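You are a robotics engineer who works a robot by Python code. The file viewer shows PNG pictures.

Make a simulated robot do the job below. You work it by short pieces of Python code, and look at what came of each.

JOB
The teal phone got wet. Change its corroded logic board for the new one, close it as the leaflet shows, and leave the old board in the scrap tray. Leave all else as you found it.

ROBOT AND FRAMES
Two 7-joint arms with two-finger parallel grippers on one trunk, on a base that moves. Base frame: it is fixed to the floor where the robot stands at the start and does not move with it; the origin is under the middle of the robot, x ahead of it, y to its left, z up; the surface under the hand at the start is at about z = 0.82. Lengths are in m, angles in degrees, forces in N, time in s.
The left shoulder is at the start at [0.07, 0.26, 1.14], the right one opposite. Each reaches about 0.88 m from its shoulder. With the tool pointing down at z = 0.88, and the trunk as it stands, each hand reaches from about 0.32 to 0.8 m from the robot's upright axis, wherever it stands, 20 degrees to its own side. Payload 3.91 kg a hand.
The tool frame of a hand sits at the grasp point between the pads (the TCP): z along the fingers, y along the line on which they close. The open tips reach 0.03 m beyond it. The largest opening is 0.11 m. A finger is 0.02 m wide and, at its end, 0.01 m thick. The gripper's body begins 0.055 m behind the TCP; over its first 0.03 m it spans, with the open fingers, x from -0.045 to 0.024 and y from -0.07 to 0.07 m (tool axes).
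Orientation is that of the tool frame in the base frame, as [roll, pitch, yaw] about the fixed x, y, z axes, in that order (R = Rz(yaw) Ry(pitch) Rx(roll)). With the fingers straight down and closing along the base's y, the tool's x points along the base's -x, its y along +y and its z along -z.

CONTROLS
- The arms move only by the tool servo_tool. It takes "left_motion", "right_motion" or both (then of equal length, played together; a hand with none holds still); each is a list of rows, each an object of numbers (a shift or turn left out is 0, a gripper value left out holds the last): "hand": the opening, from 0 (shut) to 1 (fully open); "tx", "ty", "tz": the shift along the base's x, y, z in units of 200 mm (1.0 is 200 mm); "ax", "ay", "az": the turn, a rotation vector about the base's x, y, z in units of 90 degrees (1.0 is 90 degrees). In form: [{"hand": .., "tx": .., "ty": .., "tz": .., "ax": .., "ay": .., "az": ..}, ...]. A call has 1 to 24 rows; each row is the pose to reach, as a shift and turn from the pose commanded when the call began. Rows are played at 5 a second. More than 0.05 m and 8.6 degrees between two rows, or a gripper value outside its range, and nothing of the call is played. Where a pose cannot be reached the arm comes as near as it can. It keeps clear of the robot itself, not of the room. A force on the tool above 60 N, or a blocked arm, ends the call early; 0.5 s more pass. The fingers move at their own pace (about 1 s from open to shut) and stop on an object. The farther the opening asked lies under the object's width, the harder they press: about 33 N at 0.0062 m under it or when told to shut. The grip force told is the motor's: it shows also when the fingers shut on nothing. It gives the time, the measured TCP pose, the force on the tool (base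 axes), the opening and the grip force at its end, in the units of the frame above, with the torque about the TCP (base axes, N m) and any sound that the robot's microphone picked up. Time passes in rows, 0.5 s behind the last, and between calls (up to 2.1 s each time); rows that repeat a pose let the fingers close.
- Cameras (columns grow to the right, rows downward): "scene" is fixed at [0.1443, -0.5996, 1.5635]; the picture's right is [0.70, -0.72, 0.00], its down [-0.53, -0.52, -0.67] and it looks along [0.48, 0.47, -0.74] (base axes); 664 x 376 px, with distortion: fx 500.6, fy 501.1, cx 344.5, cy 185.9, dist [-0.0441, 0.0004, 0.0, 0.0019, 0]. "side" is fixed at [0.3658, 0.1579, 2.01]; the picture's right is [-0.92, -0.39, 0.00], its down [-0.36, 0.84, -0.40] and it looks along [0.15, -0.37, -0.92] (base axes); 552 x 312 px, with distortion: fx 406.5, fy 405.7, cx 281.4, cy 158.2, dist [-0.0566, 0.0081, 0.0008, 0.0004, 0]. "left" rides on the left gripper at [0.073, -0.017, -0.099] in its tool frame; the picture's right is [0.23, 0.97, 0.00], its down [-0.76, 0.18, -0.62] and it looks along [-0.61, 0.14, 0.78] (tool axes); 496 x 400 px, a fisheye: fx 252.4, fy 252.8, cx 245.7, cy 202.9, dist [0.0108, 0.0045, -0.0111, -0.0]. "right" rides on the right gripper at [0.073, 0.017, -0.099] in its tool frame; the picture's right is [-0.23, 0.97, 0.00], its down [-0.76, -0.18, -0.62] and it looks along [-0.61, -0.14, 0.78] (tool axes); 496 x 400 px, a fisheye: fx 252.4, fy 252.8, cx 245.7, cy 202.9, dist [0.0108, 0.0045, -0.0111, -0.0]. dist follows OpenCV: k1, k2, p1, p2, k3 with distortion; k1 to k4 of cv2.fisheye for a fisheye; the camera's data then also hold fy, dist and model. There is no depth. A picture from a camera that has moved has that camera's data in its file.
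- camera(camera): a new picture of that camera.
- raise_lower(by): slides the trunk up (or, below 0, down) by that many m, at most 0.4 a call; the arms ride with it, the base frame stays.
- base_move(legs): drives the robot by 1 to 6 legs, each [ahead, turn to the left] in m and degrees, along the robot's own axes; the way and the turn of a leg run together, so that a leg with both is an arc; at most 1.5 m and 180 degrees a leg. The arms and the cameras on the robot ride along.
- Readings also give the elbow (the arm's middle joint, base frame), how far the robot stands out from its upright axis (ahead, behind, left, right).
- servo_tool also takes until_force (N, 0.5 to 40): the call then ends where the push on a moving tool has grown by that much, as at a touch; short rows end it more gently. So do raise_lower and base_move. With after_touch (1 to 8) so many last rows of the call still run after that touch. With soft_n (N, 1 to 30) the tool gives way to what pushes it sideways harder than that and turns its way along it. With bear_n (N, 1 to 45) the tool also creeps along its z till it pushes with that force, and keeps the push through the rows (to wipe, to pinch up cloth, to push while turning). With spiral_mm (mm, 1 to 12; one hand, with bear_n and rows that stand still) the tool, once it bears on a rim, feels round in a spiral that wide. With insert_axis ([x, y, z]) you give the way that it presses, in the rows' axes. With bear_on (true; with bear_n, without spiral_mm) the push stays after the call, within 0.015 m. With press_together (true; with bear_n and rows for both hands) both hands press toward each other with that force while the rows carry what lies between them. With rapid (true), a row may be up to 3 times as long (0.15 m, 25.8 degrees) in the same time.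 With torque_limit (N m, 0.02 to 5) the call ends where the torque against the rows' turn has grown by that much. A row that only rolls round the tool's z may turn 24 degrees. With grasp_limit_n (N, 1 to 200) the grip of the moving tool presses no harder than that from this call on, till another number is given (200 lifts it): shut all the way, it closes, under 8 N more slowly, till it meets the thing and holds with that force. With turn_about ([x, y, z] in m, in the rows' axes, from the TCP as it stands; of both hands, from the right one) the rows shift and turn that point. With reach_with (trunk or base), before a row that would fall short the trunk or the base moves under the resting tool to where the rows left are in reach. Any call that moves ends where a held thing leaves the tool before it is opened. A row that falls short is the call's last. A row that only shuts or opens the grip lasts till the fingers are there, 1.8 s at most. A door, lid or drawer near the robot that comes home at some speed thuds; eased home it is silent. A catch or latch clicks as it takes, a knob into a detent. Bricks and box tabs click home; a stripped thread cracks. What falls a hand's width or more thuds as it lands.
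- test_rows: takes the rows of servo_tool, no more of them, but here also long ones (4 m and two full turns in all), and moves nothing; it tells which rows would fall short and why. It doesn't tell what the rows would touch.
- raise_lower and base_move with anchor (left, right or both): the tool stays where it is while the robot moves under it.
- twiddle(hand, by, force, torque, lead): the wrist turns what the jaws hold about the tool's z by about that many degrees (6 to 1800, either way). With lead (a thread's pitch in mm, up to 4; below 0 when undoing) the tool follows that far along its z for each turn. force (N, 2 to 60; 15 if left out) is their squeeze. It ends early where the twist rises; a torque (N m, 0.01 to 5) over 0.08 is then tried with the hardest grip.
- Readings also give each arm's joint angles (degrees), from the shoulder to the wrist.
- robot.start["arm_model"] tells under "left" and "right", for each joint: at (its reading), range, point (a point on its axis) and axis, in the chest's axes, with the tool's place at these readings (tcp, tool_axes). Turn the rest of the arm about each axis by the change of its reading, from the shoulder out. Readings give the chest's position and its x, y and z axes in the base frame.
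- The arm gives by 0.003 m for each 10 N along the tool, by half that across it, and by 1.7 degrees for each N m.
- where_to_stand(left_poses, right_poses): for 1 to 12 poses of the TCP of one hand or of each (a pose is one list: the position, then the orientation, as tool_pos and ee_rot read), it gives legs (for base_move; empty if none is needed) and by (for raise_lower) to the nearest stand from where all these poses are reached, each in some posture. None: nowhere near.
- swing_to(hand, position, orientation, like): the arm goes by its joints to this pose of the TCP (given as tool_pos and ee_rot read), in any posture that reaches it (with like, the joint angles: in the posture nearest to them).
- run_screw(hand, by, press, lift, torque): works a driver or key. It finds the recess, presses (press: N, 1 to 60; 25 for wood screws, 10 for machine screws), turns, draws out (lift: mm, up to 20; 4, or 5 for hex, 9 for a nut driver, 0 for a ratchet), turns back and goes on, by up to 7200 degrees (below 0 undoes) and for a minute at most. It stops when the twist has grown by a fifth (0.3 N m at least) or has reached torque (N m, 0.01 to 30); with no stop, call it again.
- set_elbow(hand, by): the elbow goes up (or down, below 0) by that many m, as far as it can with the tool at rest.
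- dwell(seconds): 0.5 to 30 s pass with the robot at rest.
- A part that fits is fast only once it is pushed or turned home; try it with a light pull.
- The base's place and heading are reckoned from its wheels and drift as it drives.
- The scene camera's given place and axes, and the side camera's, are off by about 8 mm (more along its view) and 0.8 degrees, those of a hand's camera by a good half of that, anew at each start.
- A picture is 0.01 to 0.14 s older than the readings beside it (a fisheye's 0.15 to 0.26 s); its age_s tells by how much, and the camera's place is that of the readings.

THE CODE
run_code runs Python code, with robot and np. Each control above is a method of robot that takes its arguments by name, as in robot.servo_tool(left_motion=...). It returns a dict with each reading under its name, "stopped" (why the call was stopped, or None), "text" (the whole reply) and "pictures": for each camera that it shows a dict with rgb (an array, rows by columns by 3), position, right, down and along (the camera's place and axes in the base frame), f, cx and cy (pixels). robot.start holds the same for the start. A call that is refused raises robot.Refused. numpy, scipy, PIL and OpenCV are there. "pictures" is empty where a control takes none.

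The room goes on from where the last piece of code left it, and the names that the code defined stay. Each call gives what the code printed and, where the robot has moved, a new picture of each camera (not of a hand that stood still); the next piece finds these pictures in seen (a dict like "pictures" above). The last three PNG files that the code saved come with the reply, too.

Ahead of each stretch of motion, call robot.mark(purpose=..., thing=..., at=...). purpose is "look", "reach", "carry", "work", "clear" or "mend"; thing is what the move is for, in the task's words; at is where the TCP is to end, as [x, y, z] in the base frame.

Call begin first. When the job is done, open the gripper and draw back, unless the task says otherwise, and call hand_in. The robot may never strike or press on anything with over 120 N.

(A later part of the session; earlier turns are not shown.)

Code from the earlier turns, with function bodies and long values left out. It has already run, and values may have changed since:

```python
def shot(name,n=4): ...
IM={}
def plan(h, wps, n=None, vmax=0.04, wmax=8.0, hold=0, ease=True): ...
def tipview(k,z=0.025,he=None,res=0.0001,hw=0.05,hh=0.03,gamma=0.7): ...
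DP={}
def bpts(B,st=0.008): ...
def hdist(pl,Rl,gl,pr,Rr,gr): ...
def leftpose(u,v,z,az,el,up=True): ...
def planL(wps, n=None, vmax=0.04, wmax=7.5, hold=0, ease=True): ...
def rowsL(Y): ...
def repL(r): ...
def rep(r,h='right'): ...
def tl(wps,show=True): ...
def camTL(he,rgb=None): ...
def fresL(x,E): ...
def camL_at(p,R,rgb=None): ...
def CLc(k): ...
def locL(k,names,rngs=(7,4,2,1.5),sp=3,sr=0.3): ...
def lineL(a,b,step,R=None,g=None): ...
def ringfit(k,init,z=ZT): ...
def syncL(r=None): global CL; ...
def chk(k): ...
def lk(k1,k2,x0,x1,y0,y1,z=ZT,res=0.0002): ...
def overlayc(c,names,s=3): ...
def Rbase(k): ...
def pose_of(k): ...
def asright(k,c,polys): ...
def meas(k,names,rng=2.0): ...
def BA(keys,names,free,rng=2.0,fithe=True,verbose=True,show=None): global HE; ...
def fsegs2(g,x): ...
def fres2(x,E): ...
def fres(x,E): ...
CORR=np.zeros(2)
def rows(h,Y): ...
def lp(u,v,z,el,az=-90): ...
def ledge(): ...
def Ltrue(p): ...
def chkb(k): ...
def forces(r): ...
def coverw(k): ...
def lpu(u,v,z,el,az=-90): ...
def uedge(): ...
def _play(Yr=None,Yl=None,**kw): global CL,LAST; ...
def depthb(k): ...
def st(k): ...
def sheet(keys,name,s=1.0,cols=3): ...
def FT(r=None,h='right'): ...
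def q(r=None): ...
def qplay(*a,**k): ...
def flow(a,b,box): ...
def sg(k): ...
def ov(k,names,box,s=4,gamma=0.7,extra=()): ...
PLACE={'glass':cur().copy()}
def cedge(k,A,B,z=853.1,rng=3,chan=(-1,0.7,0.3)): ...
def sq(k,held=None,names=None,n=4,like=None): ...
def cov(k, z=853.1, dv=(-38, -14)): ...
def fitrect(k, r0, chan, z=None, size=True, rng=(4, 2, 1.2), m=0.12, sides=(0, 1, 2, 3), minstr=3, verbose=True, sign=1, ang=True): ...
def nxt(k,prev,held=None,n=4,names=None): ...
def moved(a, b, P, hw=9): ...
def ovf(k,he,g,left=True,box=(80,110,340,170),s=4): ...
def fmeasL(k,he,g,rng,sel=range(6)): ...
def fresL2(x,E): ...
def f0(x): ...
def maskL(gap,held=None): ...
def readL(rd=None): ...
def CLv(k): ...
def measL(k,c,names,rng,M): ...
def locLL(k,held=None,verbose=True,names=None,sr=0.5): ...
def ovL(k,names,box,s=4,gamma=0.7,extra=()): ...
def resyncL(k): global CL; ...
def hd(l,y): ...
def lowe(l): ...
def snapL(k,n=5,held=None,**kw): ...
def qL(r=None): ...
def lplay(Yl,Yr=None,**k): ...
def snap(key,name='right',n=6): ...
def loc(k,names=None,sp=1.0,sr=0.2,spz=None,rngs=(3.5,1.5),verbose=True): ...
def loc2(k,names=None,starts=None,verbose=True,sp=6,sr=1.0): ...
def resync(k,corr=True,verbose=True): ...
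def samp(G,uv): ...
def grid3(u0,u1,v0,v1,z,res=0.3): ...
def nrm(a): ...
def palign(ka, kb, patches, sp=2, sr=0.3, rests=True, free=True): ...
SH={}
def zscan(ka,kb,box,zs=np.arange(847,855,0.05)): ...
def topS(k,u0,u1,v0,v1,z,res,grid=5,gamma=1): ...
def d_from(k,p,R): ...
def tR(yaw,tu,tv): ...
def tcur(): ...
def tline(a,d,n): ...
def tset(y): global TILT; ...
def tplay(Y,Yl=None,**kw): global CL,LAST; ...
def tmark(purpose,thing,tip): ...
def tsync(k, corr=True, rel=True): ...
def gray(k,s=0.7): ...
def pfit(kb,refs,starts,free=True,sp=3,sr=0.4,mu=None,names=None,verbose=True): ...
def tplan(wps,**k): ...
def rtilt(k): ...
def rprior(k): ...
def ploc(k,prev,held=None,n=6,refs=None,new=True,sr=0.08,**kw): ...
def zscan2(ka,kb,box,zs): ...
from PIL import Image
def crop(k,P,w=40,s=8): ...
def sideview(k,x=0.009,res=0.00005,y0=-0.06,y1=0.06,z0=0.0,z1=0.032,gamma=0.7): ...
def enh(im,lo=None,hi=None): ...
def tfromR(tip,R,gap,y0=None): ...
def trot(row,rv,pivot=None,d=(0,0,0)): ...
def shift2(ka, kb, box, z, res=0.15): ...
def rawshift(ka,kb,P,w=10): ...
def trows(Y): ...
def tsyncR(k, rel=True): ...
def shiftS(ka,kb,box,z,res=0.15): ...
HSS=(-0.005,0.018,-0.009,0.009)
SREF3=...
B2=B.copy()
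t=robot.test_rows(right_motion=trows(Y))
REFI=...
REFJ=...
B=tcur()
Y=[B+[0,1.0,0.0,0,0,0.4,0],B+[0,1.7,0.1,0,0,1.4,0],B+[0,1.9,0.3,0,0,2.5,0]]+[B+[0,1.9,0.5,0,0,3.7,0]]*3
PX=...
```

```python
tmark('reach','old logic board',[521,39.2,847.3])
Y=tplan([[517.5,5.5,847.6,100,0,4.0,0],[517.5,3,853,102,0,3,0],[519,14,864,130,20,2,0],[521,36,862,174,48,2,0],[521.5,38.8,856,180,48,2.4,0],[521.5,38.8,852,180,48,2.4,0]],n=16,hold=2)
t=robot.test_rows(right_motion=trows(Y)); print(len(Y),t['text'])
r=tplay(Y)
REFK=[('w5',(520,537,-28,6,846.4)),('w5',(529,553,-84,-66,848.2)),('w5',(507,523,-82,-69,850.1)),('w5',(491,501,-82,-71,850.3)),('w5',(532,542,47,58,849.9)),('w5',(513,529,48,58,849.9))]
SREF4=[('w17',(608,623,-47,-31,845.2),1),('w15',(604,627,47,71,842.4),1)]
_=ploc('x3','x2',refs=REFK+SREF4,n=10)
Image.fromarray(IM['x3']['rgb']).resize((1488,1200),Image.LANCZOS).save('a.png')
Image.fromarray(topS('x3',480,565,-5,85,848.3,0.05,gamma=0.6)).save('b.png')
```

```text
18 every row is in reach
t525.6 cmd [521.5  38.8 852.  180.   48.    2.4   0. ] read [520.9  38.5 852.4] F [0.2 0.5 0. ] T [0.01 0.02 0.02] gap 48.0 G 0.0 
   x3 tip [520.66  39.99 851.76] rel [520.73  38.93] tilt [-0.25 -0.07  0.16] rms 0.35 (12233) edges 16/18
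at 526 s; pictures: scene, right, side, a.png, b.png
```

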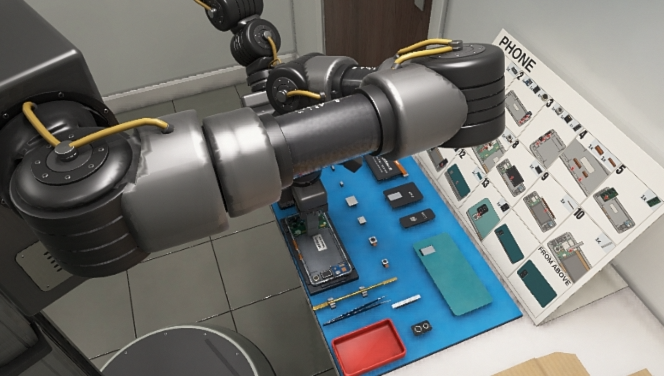

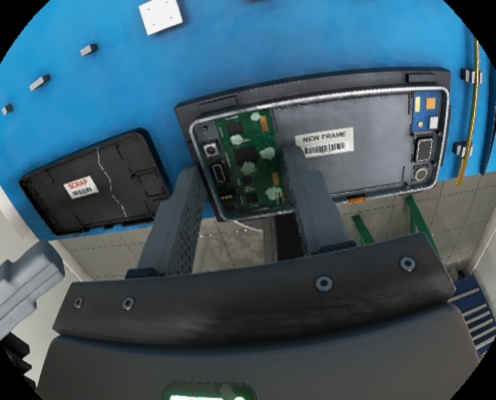

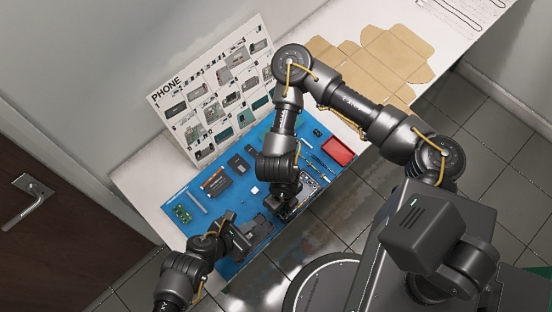

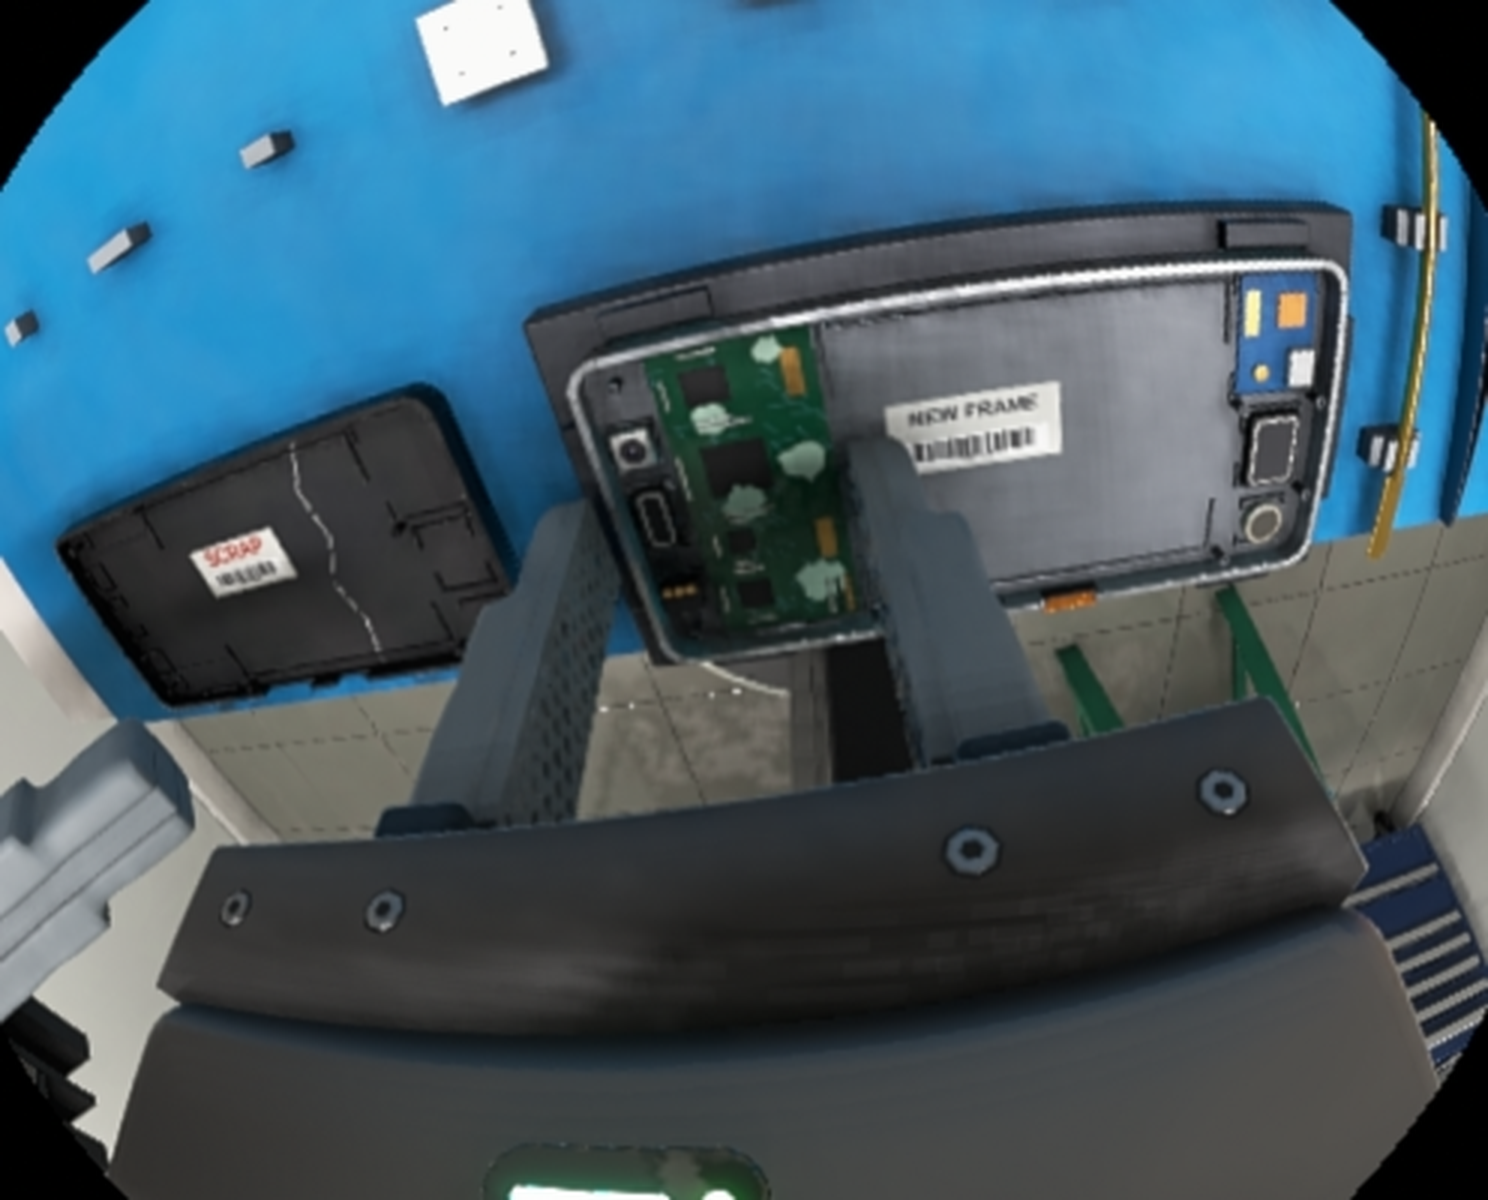

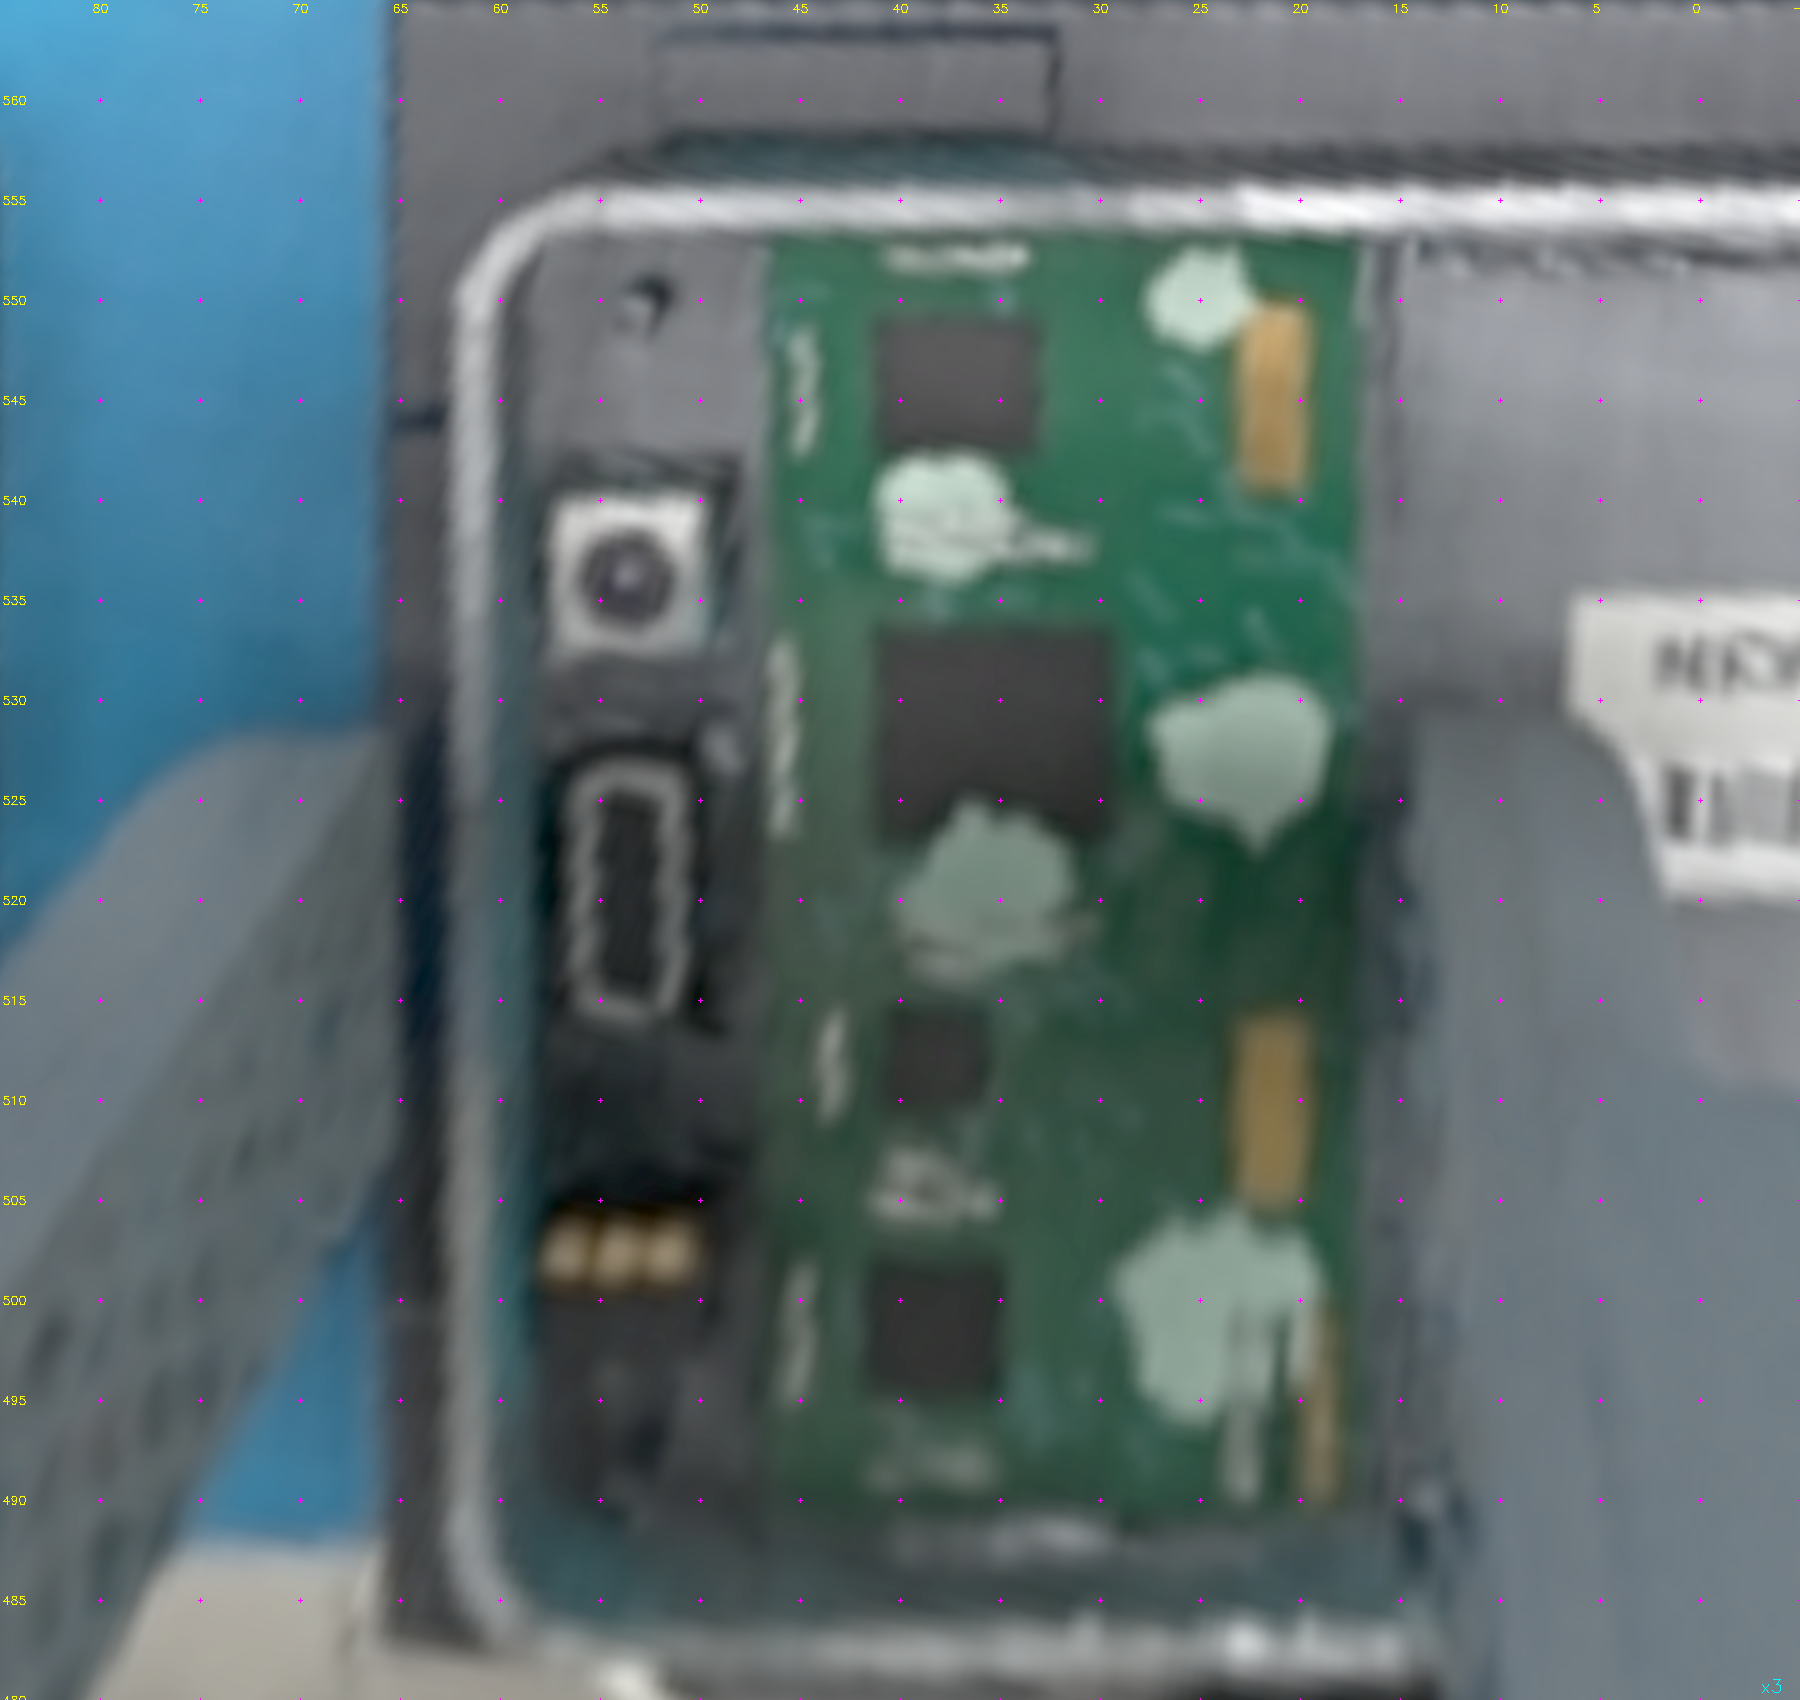

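```python
B=tcur()
Y=[B+[0.2,0,-2.4,0,0,0,0],B+[0.3,0.2,-4.6,0,0,0,0],B+[0.3,1.2,-5.0,0,0,0,0],B+[0.3,2.6,-5.0,0,0,0,0]]+[B+[0.3,3.8,-4.9,0,0,0,0]]*3
r=tplay(Y)
REFL=[('x3',(522,536,-28,0,846.4)),('x3',(529,553,-84,-66,848.2)),('x3',(507,523,-82,-69,850.1)),('x3',(491,501,-82,-71,850.3)),('x3',(532,542,47,58,849.9)),('x3',(513,529,48,58,849.9)),('x3',(604,627,47,71,842.4),1),('x3',(515,535,160,200,836),1)]
_=ploc('x4','x3',refs=REFL,n=8)
```

```text
t527.1 cmd [521.8  42.6 847.1 180.   48.    2.4   0. ] read [521.5  41.5 848.1] F [-0.1 -1.4  0.6] T [-0.1  -0.01 -0.01] gap 48.2 G 1.5 
   x4 tip [521.57  42.35 847.42] rel [521.71  41.17] tilt [-0.4  -0.17  0.05] rms 0.22 (16283) edges 15/18
at 527 s; pictures: scene, right, side
```

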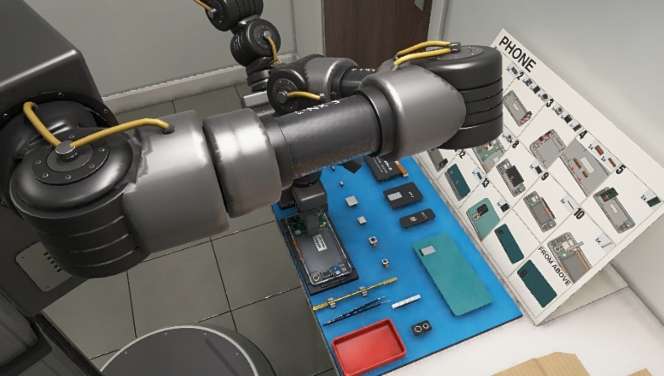

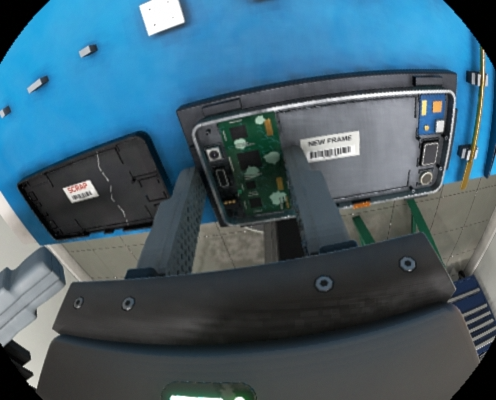

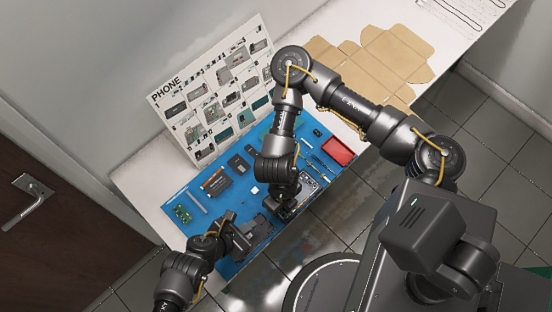

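```python
tmark('work','old logic board: tip it up on its far edge',[521.7,49,867])
B=tcur()
Y=[B+[0,0.9,0,0,0,0,0]]
for th in [3,7,12,18,24,30,35,39,42]:
    a=np.radians(th); Y.append(B+[0,29.9*(1-np.cos(a))+1.0,29.9*np.sin(a)+0.2,0,0,0,0])
Y+=[Y[-1]]*2
r=tplay(Y)
_=ploc('x5','x4',refs=REFL,n=8)
Image.fromarray(IM['x5']['rgb'][60:300,130:400]).resize((1620,1440),Image.LANCZOS).save('a.png')
snap('l46','left',5)
Image.fromarray((255*(IM['l46']['rgb'][0:150,190:340]/255.)**0.7).astype(np.uint8)).resize((1200,1200),Image.BICUBIC).save('b.png')
```

```text
t529.8 cmd [521.8  51.3 867.3 180.   48.    2.4   0. ] read [520.6  49.6 866.3] F [0.1 0.2 0.1] T [-0.    0.01  0.01] gap 48.1 G 0.0 
   x5 tip [521.42  51.47 866.42] rel [521.43  50.2 ] tilt [-0.19 -0.11  0.08] rms 0.22 (15980) edges 18/20
at 530 s; pictures: scene, right, side, a.png, b.png
```

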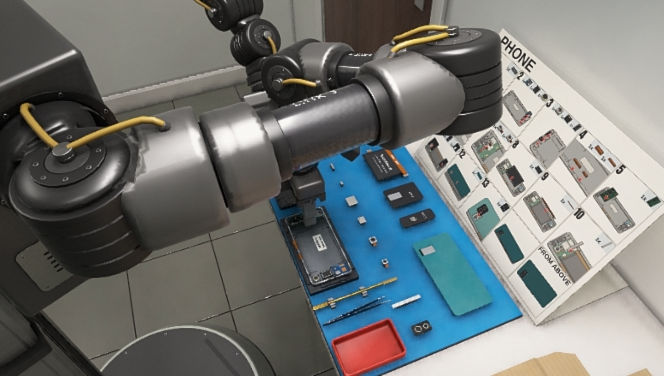

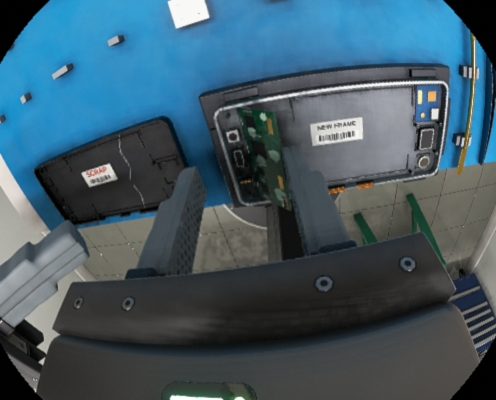

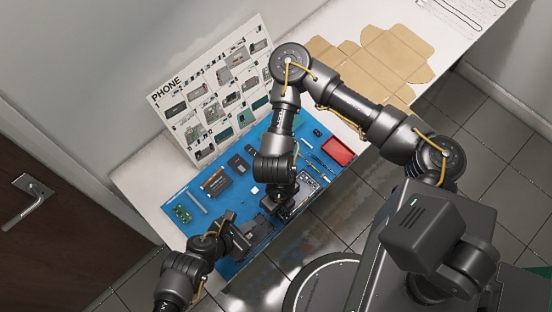

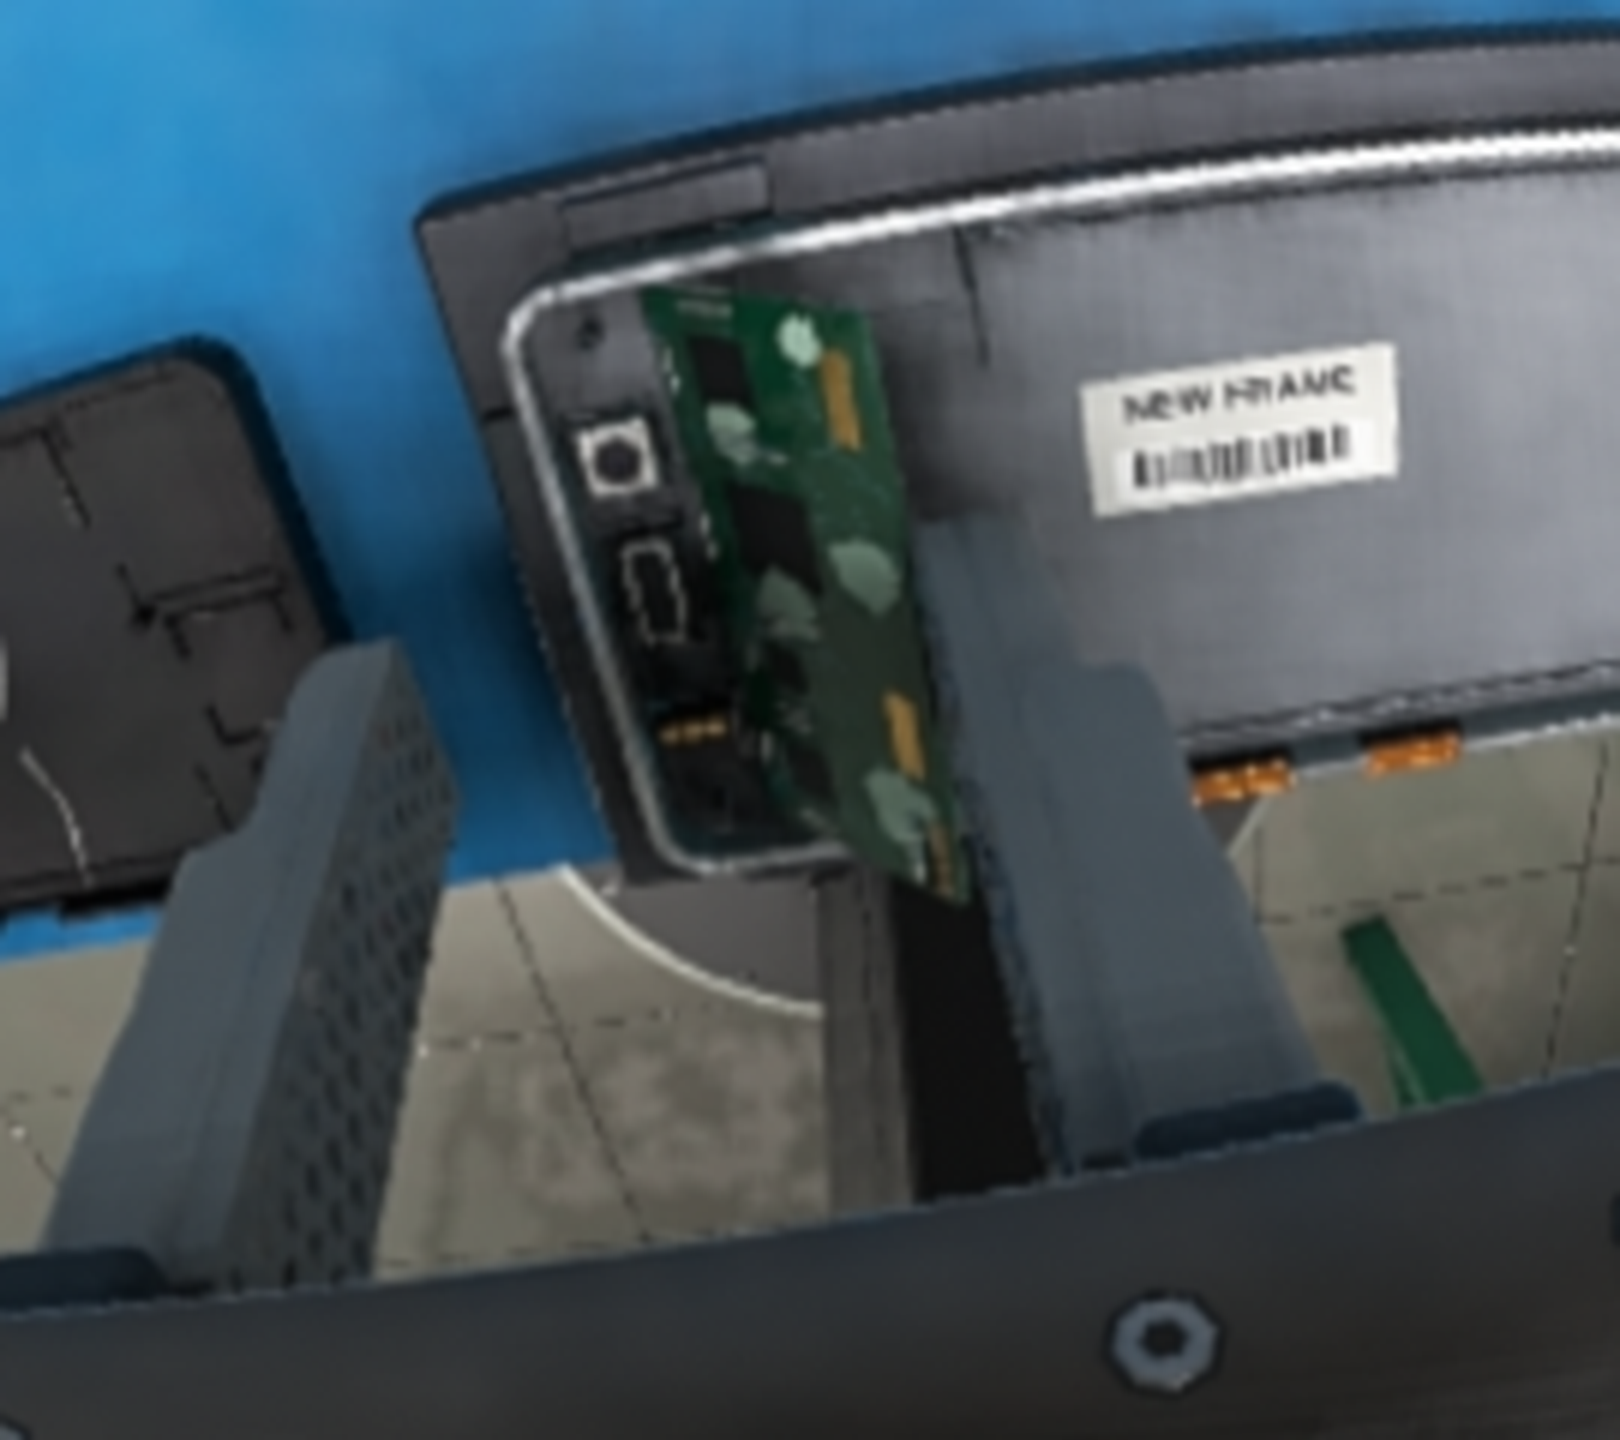

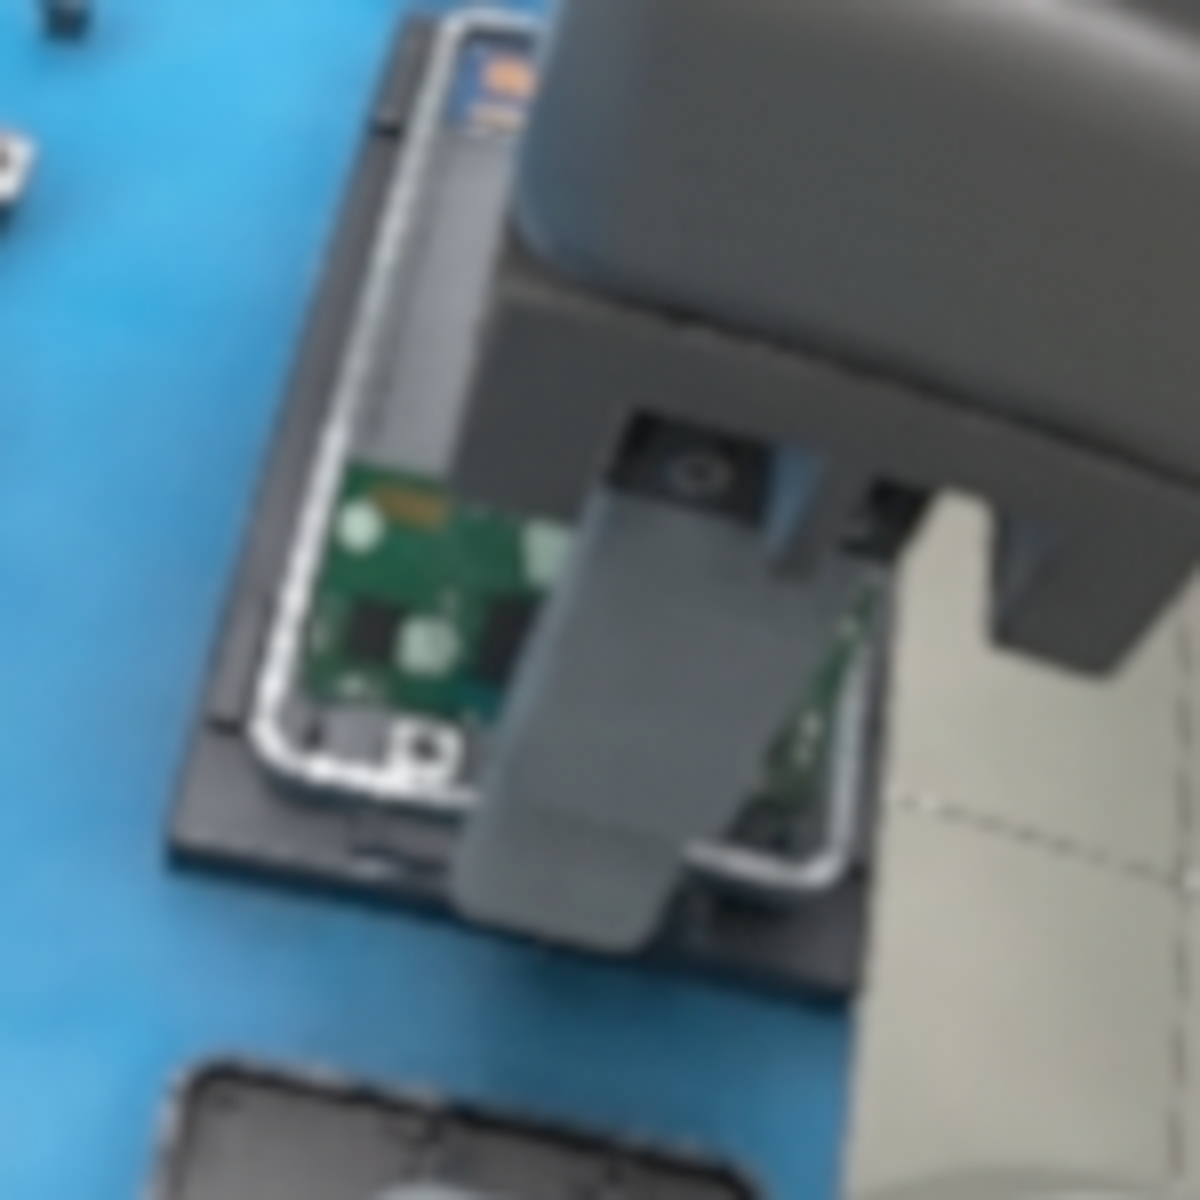

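```python
import inspect
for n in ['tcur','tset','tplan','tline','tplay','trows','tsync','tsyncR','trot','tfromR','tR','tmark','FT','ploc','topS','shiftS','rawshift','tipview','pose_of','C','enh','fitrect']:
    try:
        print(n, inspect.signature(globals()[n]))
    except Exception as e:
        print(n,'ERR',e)
print(tcur(), CORR)
print(list(seen.keys()))
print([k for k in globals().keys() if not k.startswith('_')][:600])
```

```text
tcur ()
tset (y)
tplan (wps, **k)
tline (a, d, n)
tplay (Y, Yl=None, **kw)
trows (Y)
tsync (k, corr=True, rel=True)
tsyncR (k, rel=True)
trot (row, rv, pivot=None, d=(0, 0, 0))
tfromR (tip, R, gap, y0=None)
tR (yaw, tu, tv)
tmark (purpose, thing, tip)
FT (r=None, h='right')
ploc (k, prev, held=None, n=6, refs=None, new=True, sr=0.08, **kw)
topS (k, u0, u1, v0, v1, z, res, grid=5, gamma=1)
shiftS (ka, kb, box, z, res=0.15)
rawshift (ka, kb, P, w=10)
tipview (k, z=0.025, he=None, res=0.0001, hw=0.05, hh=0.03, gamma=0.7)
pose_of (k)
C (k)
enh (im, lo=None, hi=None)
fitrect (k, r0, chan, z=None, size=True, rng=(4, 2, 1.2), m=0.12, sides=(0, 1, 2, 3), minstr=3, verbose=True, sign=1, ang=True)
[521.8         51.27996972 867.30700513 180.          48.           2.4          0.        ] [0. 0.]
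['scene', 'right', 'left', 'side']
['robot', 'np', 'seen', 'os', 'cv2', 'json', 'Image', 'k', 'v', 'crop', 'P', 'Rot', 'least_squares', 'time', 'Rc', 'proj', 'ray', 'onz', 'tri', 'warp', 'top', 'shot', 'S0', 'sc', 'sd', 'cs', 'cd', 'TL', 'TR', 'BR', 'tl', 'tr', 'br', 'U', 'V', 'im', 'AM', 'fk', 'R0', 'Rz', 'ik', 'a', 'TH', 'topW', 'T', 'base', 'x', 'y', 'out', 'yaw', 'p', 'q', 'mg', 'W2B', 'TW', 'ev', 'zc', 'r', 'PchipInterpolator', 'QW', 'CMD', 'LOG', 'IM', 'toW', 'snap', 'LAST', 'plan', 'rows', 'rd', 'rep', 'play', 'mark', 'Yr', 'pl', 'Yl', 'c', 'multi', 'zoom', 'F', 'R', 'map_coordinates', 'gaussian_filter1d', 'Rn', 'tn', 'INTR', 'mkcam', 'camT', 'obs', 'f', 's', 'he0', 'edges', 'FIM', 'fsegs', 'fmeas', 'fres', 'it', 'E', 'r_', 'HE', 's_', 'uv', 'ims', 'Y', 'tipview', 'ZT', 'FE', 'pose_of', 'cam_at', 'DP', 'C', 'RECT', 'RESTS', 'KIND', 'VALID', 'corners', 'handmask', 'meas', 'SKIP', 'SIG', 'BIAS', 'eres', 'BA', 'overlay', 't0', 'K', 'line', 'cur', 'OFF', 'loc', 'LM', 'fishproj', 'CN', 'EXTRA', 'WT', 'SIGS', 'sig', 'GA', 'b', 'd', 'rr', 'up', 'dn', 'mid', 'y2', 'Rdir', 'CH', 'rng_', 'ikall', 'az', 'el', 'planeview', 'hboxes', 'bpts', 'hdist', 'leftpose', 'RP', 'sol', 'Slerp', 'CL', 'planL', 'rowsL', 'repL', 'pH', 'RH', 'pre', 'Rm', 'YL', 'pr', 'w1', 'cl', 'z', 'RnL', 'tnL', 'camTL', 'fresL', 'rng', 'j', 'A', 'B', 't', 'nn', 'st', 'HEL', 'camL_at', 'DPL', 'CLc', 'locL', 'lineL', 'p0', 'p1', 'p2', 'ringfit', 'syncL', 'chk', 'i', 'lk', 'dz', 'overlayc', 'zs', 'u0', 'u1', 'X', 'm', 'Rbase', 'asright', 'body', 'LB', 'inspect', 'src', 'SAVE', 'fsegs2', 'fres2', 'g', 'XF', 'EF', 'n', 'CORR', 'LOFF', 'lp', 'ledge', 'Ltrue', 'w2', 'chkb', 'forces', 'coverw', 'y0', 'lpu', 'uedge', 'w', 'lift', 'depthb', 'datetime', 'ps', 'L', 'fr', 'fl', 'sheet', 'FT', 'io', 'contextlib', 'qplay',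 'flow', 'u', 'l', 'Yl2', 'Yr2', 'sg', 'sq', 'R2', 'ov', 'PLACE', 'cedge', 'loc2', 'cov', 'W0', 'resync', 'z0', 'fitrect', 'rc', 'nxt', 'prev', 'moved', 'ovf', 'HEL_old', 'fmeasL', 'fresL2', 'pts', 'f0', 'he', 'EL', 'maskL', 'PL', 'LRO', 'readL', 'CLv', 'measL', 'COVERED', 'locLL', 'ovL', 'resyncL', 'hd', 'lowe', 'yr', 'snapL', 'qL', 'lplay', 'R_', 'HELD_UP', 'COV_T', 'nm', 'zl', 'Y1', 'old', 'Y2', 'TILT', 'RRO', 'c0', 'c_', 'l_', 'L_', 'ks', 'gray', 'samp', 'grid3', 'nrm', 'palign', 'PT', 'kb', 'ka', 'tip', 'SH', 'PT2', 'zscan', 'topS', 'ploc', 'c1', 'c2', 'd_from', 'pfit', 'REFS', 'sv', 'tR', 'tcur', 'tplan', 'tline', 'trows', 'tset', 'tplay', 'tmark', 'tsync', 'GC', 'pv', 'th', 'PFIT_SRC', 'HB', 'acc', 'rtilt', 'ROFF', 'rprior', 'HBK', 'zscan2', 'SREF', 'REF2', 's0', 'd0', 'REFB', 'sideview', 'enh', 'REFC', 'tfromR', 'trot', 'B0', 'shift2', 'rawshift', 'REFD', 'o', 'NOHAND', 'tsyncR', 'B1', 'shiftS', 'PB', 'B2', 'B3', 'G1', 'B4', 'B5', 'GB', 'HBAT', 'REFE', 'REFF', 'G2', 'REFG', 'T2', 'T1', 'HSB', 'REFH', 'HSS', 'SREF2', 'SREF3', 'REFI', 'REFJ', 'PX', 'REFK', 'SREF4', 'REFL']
at 530 s; pictures: none, as the robot has not moved
```

```python
import dis
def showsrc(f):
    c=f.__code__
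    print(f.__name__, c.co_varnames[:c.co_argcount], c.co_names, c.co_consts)
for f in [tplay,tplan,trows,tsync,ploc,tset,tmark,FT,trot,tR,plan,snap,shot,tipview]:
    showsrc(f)
print(list(IM.keys())[-20:])
print(REFL)
print(type(IM['x5']), IM['x5'].keys() if hasattr(IM['x5'],'keys') else None)
Image.fromarray(seen['right']['rgb']).resize((1488,1200),Image.LANCZOS).save('a.png')
```

```text
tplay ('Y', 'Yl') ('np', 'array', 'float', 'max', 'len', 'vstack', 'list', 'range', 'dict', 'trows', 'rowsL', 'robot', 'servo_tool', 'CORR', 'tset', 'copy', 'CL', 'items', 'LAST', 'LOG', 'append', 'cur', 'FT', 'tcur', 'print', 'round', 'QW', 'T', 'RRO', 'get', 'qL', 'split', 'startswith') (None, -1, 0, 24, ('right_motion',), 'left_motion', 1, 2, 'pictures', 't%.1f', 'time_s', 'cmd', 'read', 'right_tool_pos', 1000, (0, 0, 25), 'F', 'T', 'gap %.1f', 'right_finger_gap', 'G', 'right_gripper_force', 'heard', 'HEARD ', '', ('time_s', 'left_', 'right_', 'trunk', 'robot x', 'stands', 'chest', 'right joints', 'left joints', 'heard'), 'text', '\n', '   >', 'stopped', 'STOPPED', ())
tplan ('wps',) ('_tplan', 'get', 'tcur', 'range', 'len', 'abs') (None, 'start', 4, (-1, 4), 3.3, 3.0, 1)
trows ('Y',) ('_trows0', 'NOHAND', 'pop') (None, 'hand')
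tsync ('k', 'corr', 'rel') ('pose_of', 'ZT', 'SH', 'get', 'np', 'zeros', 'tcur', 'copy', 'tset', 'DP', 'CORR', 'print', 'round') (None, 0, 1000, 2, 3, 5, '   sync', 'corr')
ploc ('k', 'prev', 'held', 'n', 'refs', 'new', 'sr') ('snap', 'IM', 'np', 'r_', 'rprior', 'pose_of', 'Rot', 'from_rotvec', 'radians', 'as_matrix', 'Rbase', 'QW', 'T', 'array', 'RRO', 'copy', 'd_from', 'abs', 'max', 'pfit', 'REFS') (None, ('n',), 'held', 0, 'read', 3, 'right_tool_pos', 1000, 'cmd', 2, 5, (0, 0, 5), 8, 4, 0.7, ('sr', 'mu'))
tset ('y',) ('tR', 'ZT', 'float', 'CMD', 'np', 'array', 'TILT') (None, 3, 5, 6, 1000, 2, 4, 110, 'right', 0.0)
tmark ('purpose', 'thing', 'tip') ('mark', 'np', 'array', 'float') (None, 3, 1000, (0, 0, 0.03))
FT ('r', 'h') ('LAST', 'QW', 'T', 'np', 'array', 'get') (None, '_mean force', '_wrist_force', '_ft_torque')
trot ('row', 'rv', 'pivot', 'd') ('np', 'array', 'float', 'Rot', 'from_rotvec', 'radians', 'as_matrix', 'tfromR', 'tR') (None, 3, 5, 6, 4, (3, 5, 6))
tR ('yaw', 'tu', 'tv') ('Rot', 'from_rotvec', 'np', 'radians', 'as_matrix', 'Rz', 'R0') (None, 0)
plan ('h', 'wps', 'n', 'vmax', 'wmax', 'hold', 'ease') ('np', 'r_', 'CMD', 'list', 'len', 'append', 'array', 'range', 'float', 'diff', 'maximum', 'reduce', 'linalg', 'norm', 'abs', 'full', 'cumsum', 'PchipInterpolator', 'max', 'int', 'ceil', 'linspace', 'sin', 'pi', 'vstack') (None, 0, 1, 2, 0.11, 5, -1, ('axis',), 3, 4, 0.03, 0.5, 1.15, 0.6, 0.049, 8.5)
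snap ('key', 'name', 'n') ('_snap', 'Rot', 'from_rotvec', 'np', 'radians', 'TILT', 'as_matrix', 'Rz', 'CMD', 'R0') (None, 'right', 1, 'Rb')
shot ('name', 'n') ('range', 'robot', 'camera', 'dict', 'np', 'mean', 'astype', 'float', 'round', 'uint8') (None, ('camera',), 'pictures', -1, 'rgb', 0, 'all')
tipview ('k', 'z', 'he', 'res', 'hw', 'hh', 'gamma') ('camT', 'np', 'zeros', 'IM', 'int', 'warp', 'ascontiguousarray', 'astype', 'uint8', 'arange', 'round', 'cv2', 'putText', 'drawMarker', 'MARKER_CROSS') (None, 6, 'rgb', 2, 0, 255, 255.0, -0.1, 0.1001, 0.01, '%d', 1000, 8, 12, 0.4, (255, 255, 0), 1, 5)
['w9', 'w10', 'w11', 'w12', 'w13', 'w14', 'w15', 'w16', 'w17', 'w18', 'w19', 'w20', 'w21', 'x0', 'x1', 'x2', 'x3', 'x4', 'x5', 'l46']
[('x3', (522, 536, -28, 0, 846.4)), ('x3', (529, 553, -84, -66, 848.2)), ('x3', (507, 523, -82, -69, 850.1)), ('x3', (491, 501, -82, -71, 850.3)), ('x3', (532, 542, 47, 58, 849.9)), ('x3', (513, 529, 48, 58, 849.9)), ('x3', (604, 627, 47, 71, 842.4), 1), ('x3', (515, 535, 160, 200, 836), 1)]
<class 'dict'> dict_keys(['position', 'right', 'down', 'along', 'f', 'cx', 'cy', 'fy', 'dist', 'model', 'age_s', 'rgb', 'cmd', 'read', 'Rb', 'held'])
at 530 s; pictures: a.png
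```

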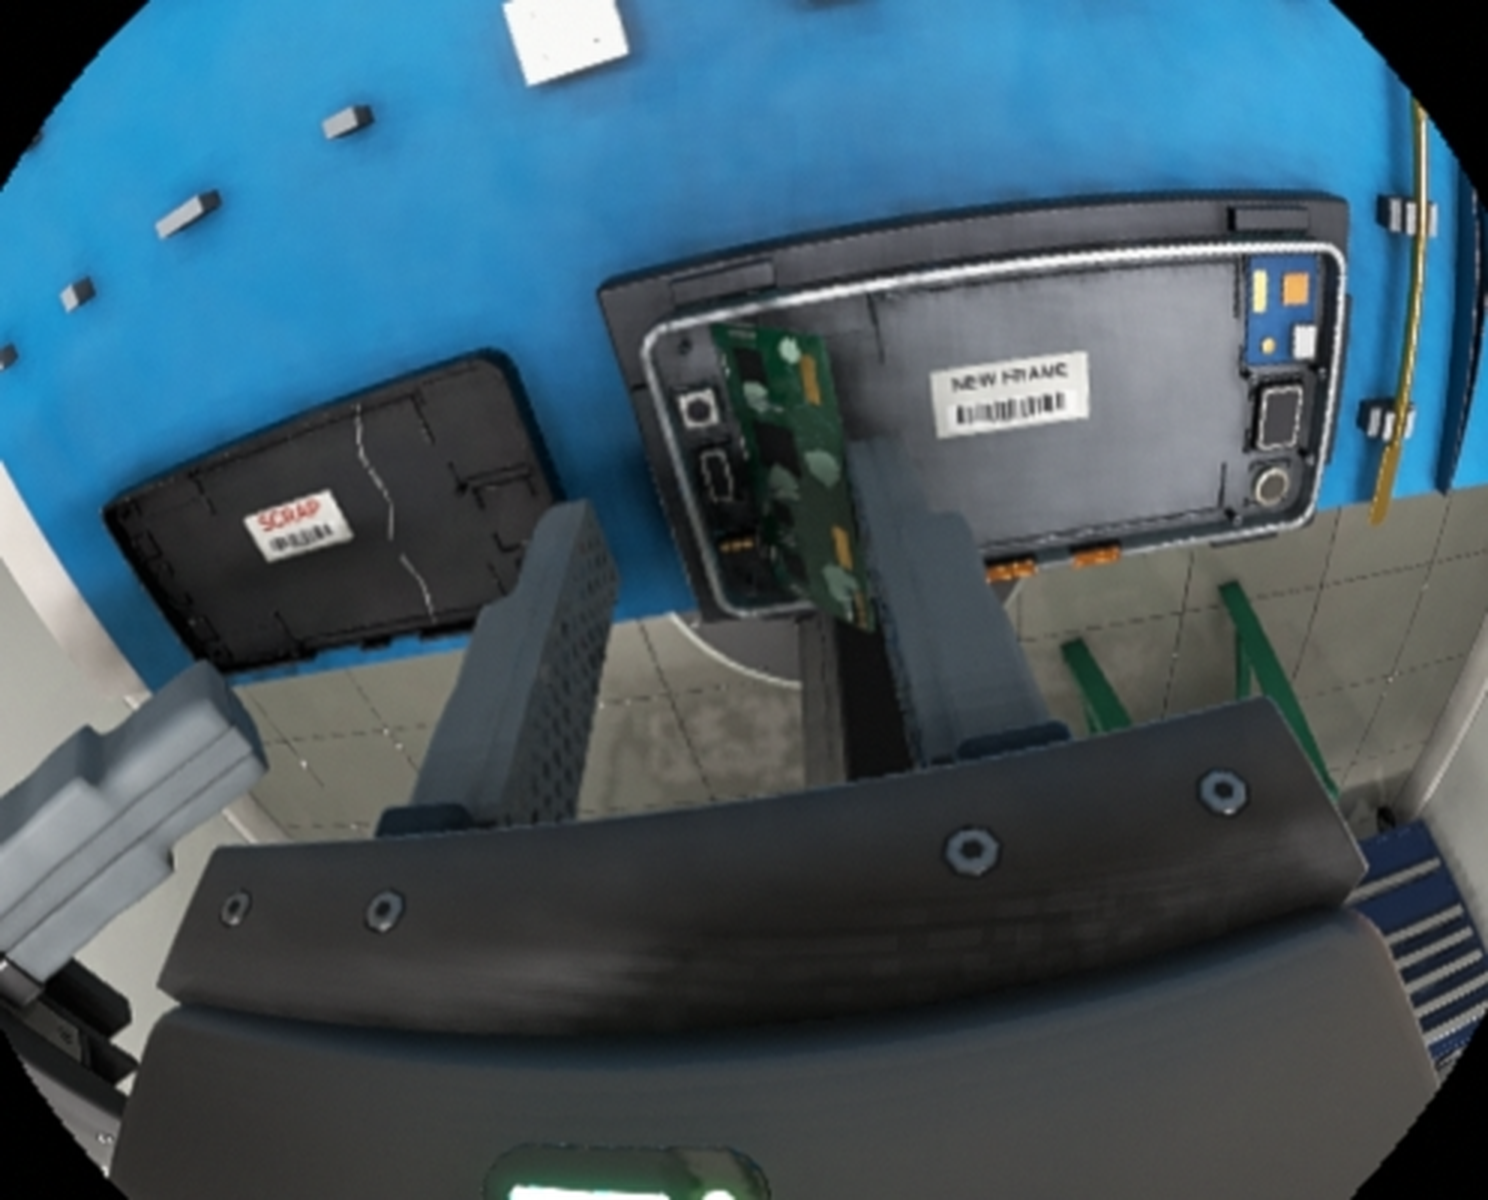

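```python
c=tcur()
tmark('reach','the corroded old logic board',[521.8,47.5,864.5])
Y=[]
for g,v,z in [(40,51.2,867.0),(32,50.8,866.5),(24,50.0,865.8),(16,49.0,865.2),(8,48.0,864.8),(0,47.5,864.6),(0,47.5,864.6),(0,47.5,864.6)]:
    Y.append([521.8,v,z,180,g,2.4*g/48,0])
r=tplay(np.array(Y),grasp_limit_n=12)
snap('y0')
Image.fromarray(IM['y0']['rgb']).resize((1488,1200),Image.LANCZOS).save('a.png')
```

```text
t532.0 cmd [521.8  47.5 864.6 180.    0.    0.    0. ] read [521.4  47.5 860.6] F [ 0.1 -0.2 -0.2] T [-0.04  0.   -0.02] gap 20.4 G 0.0
at 533 s; pictures: scene, right, side, a.png
```

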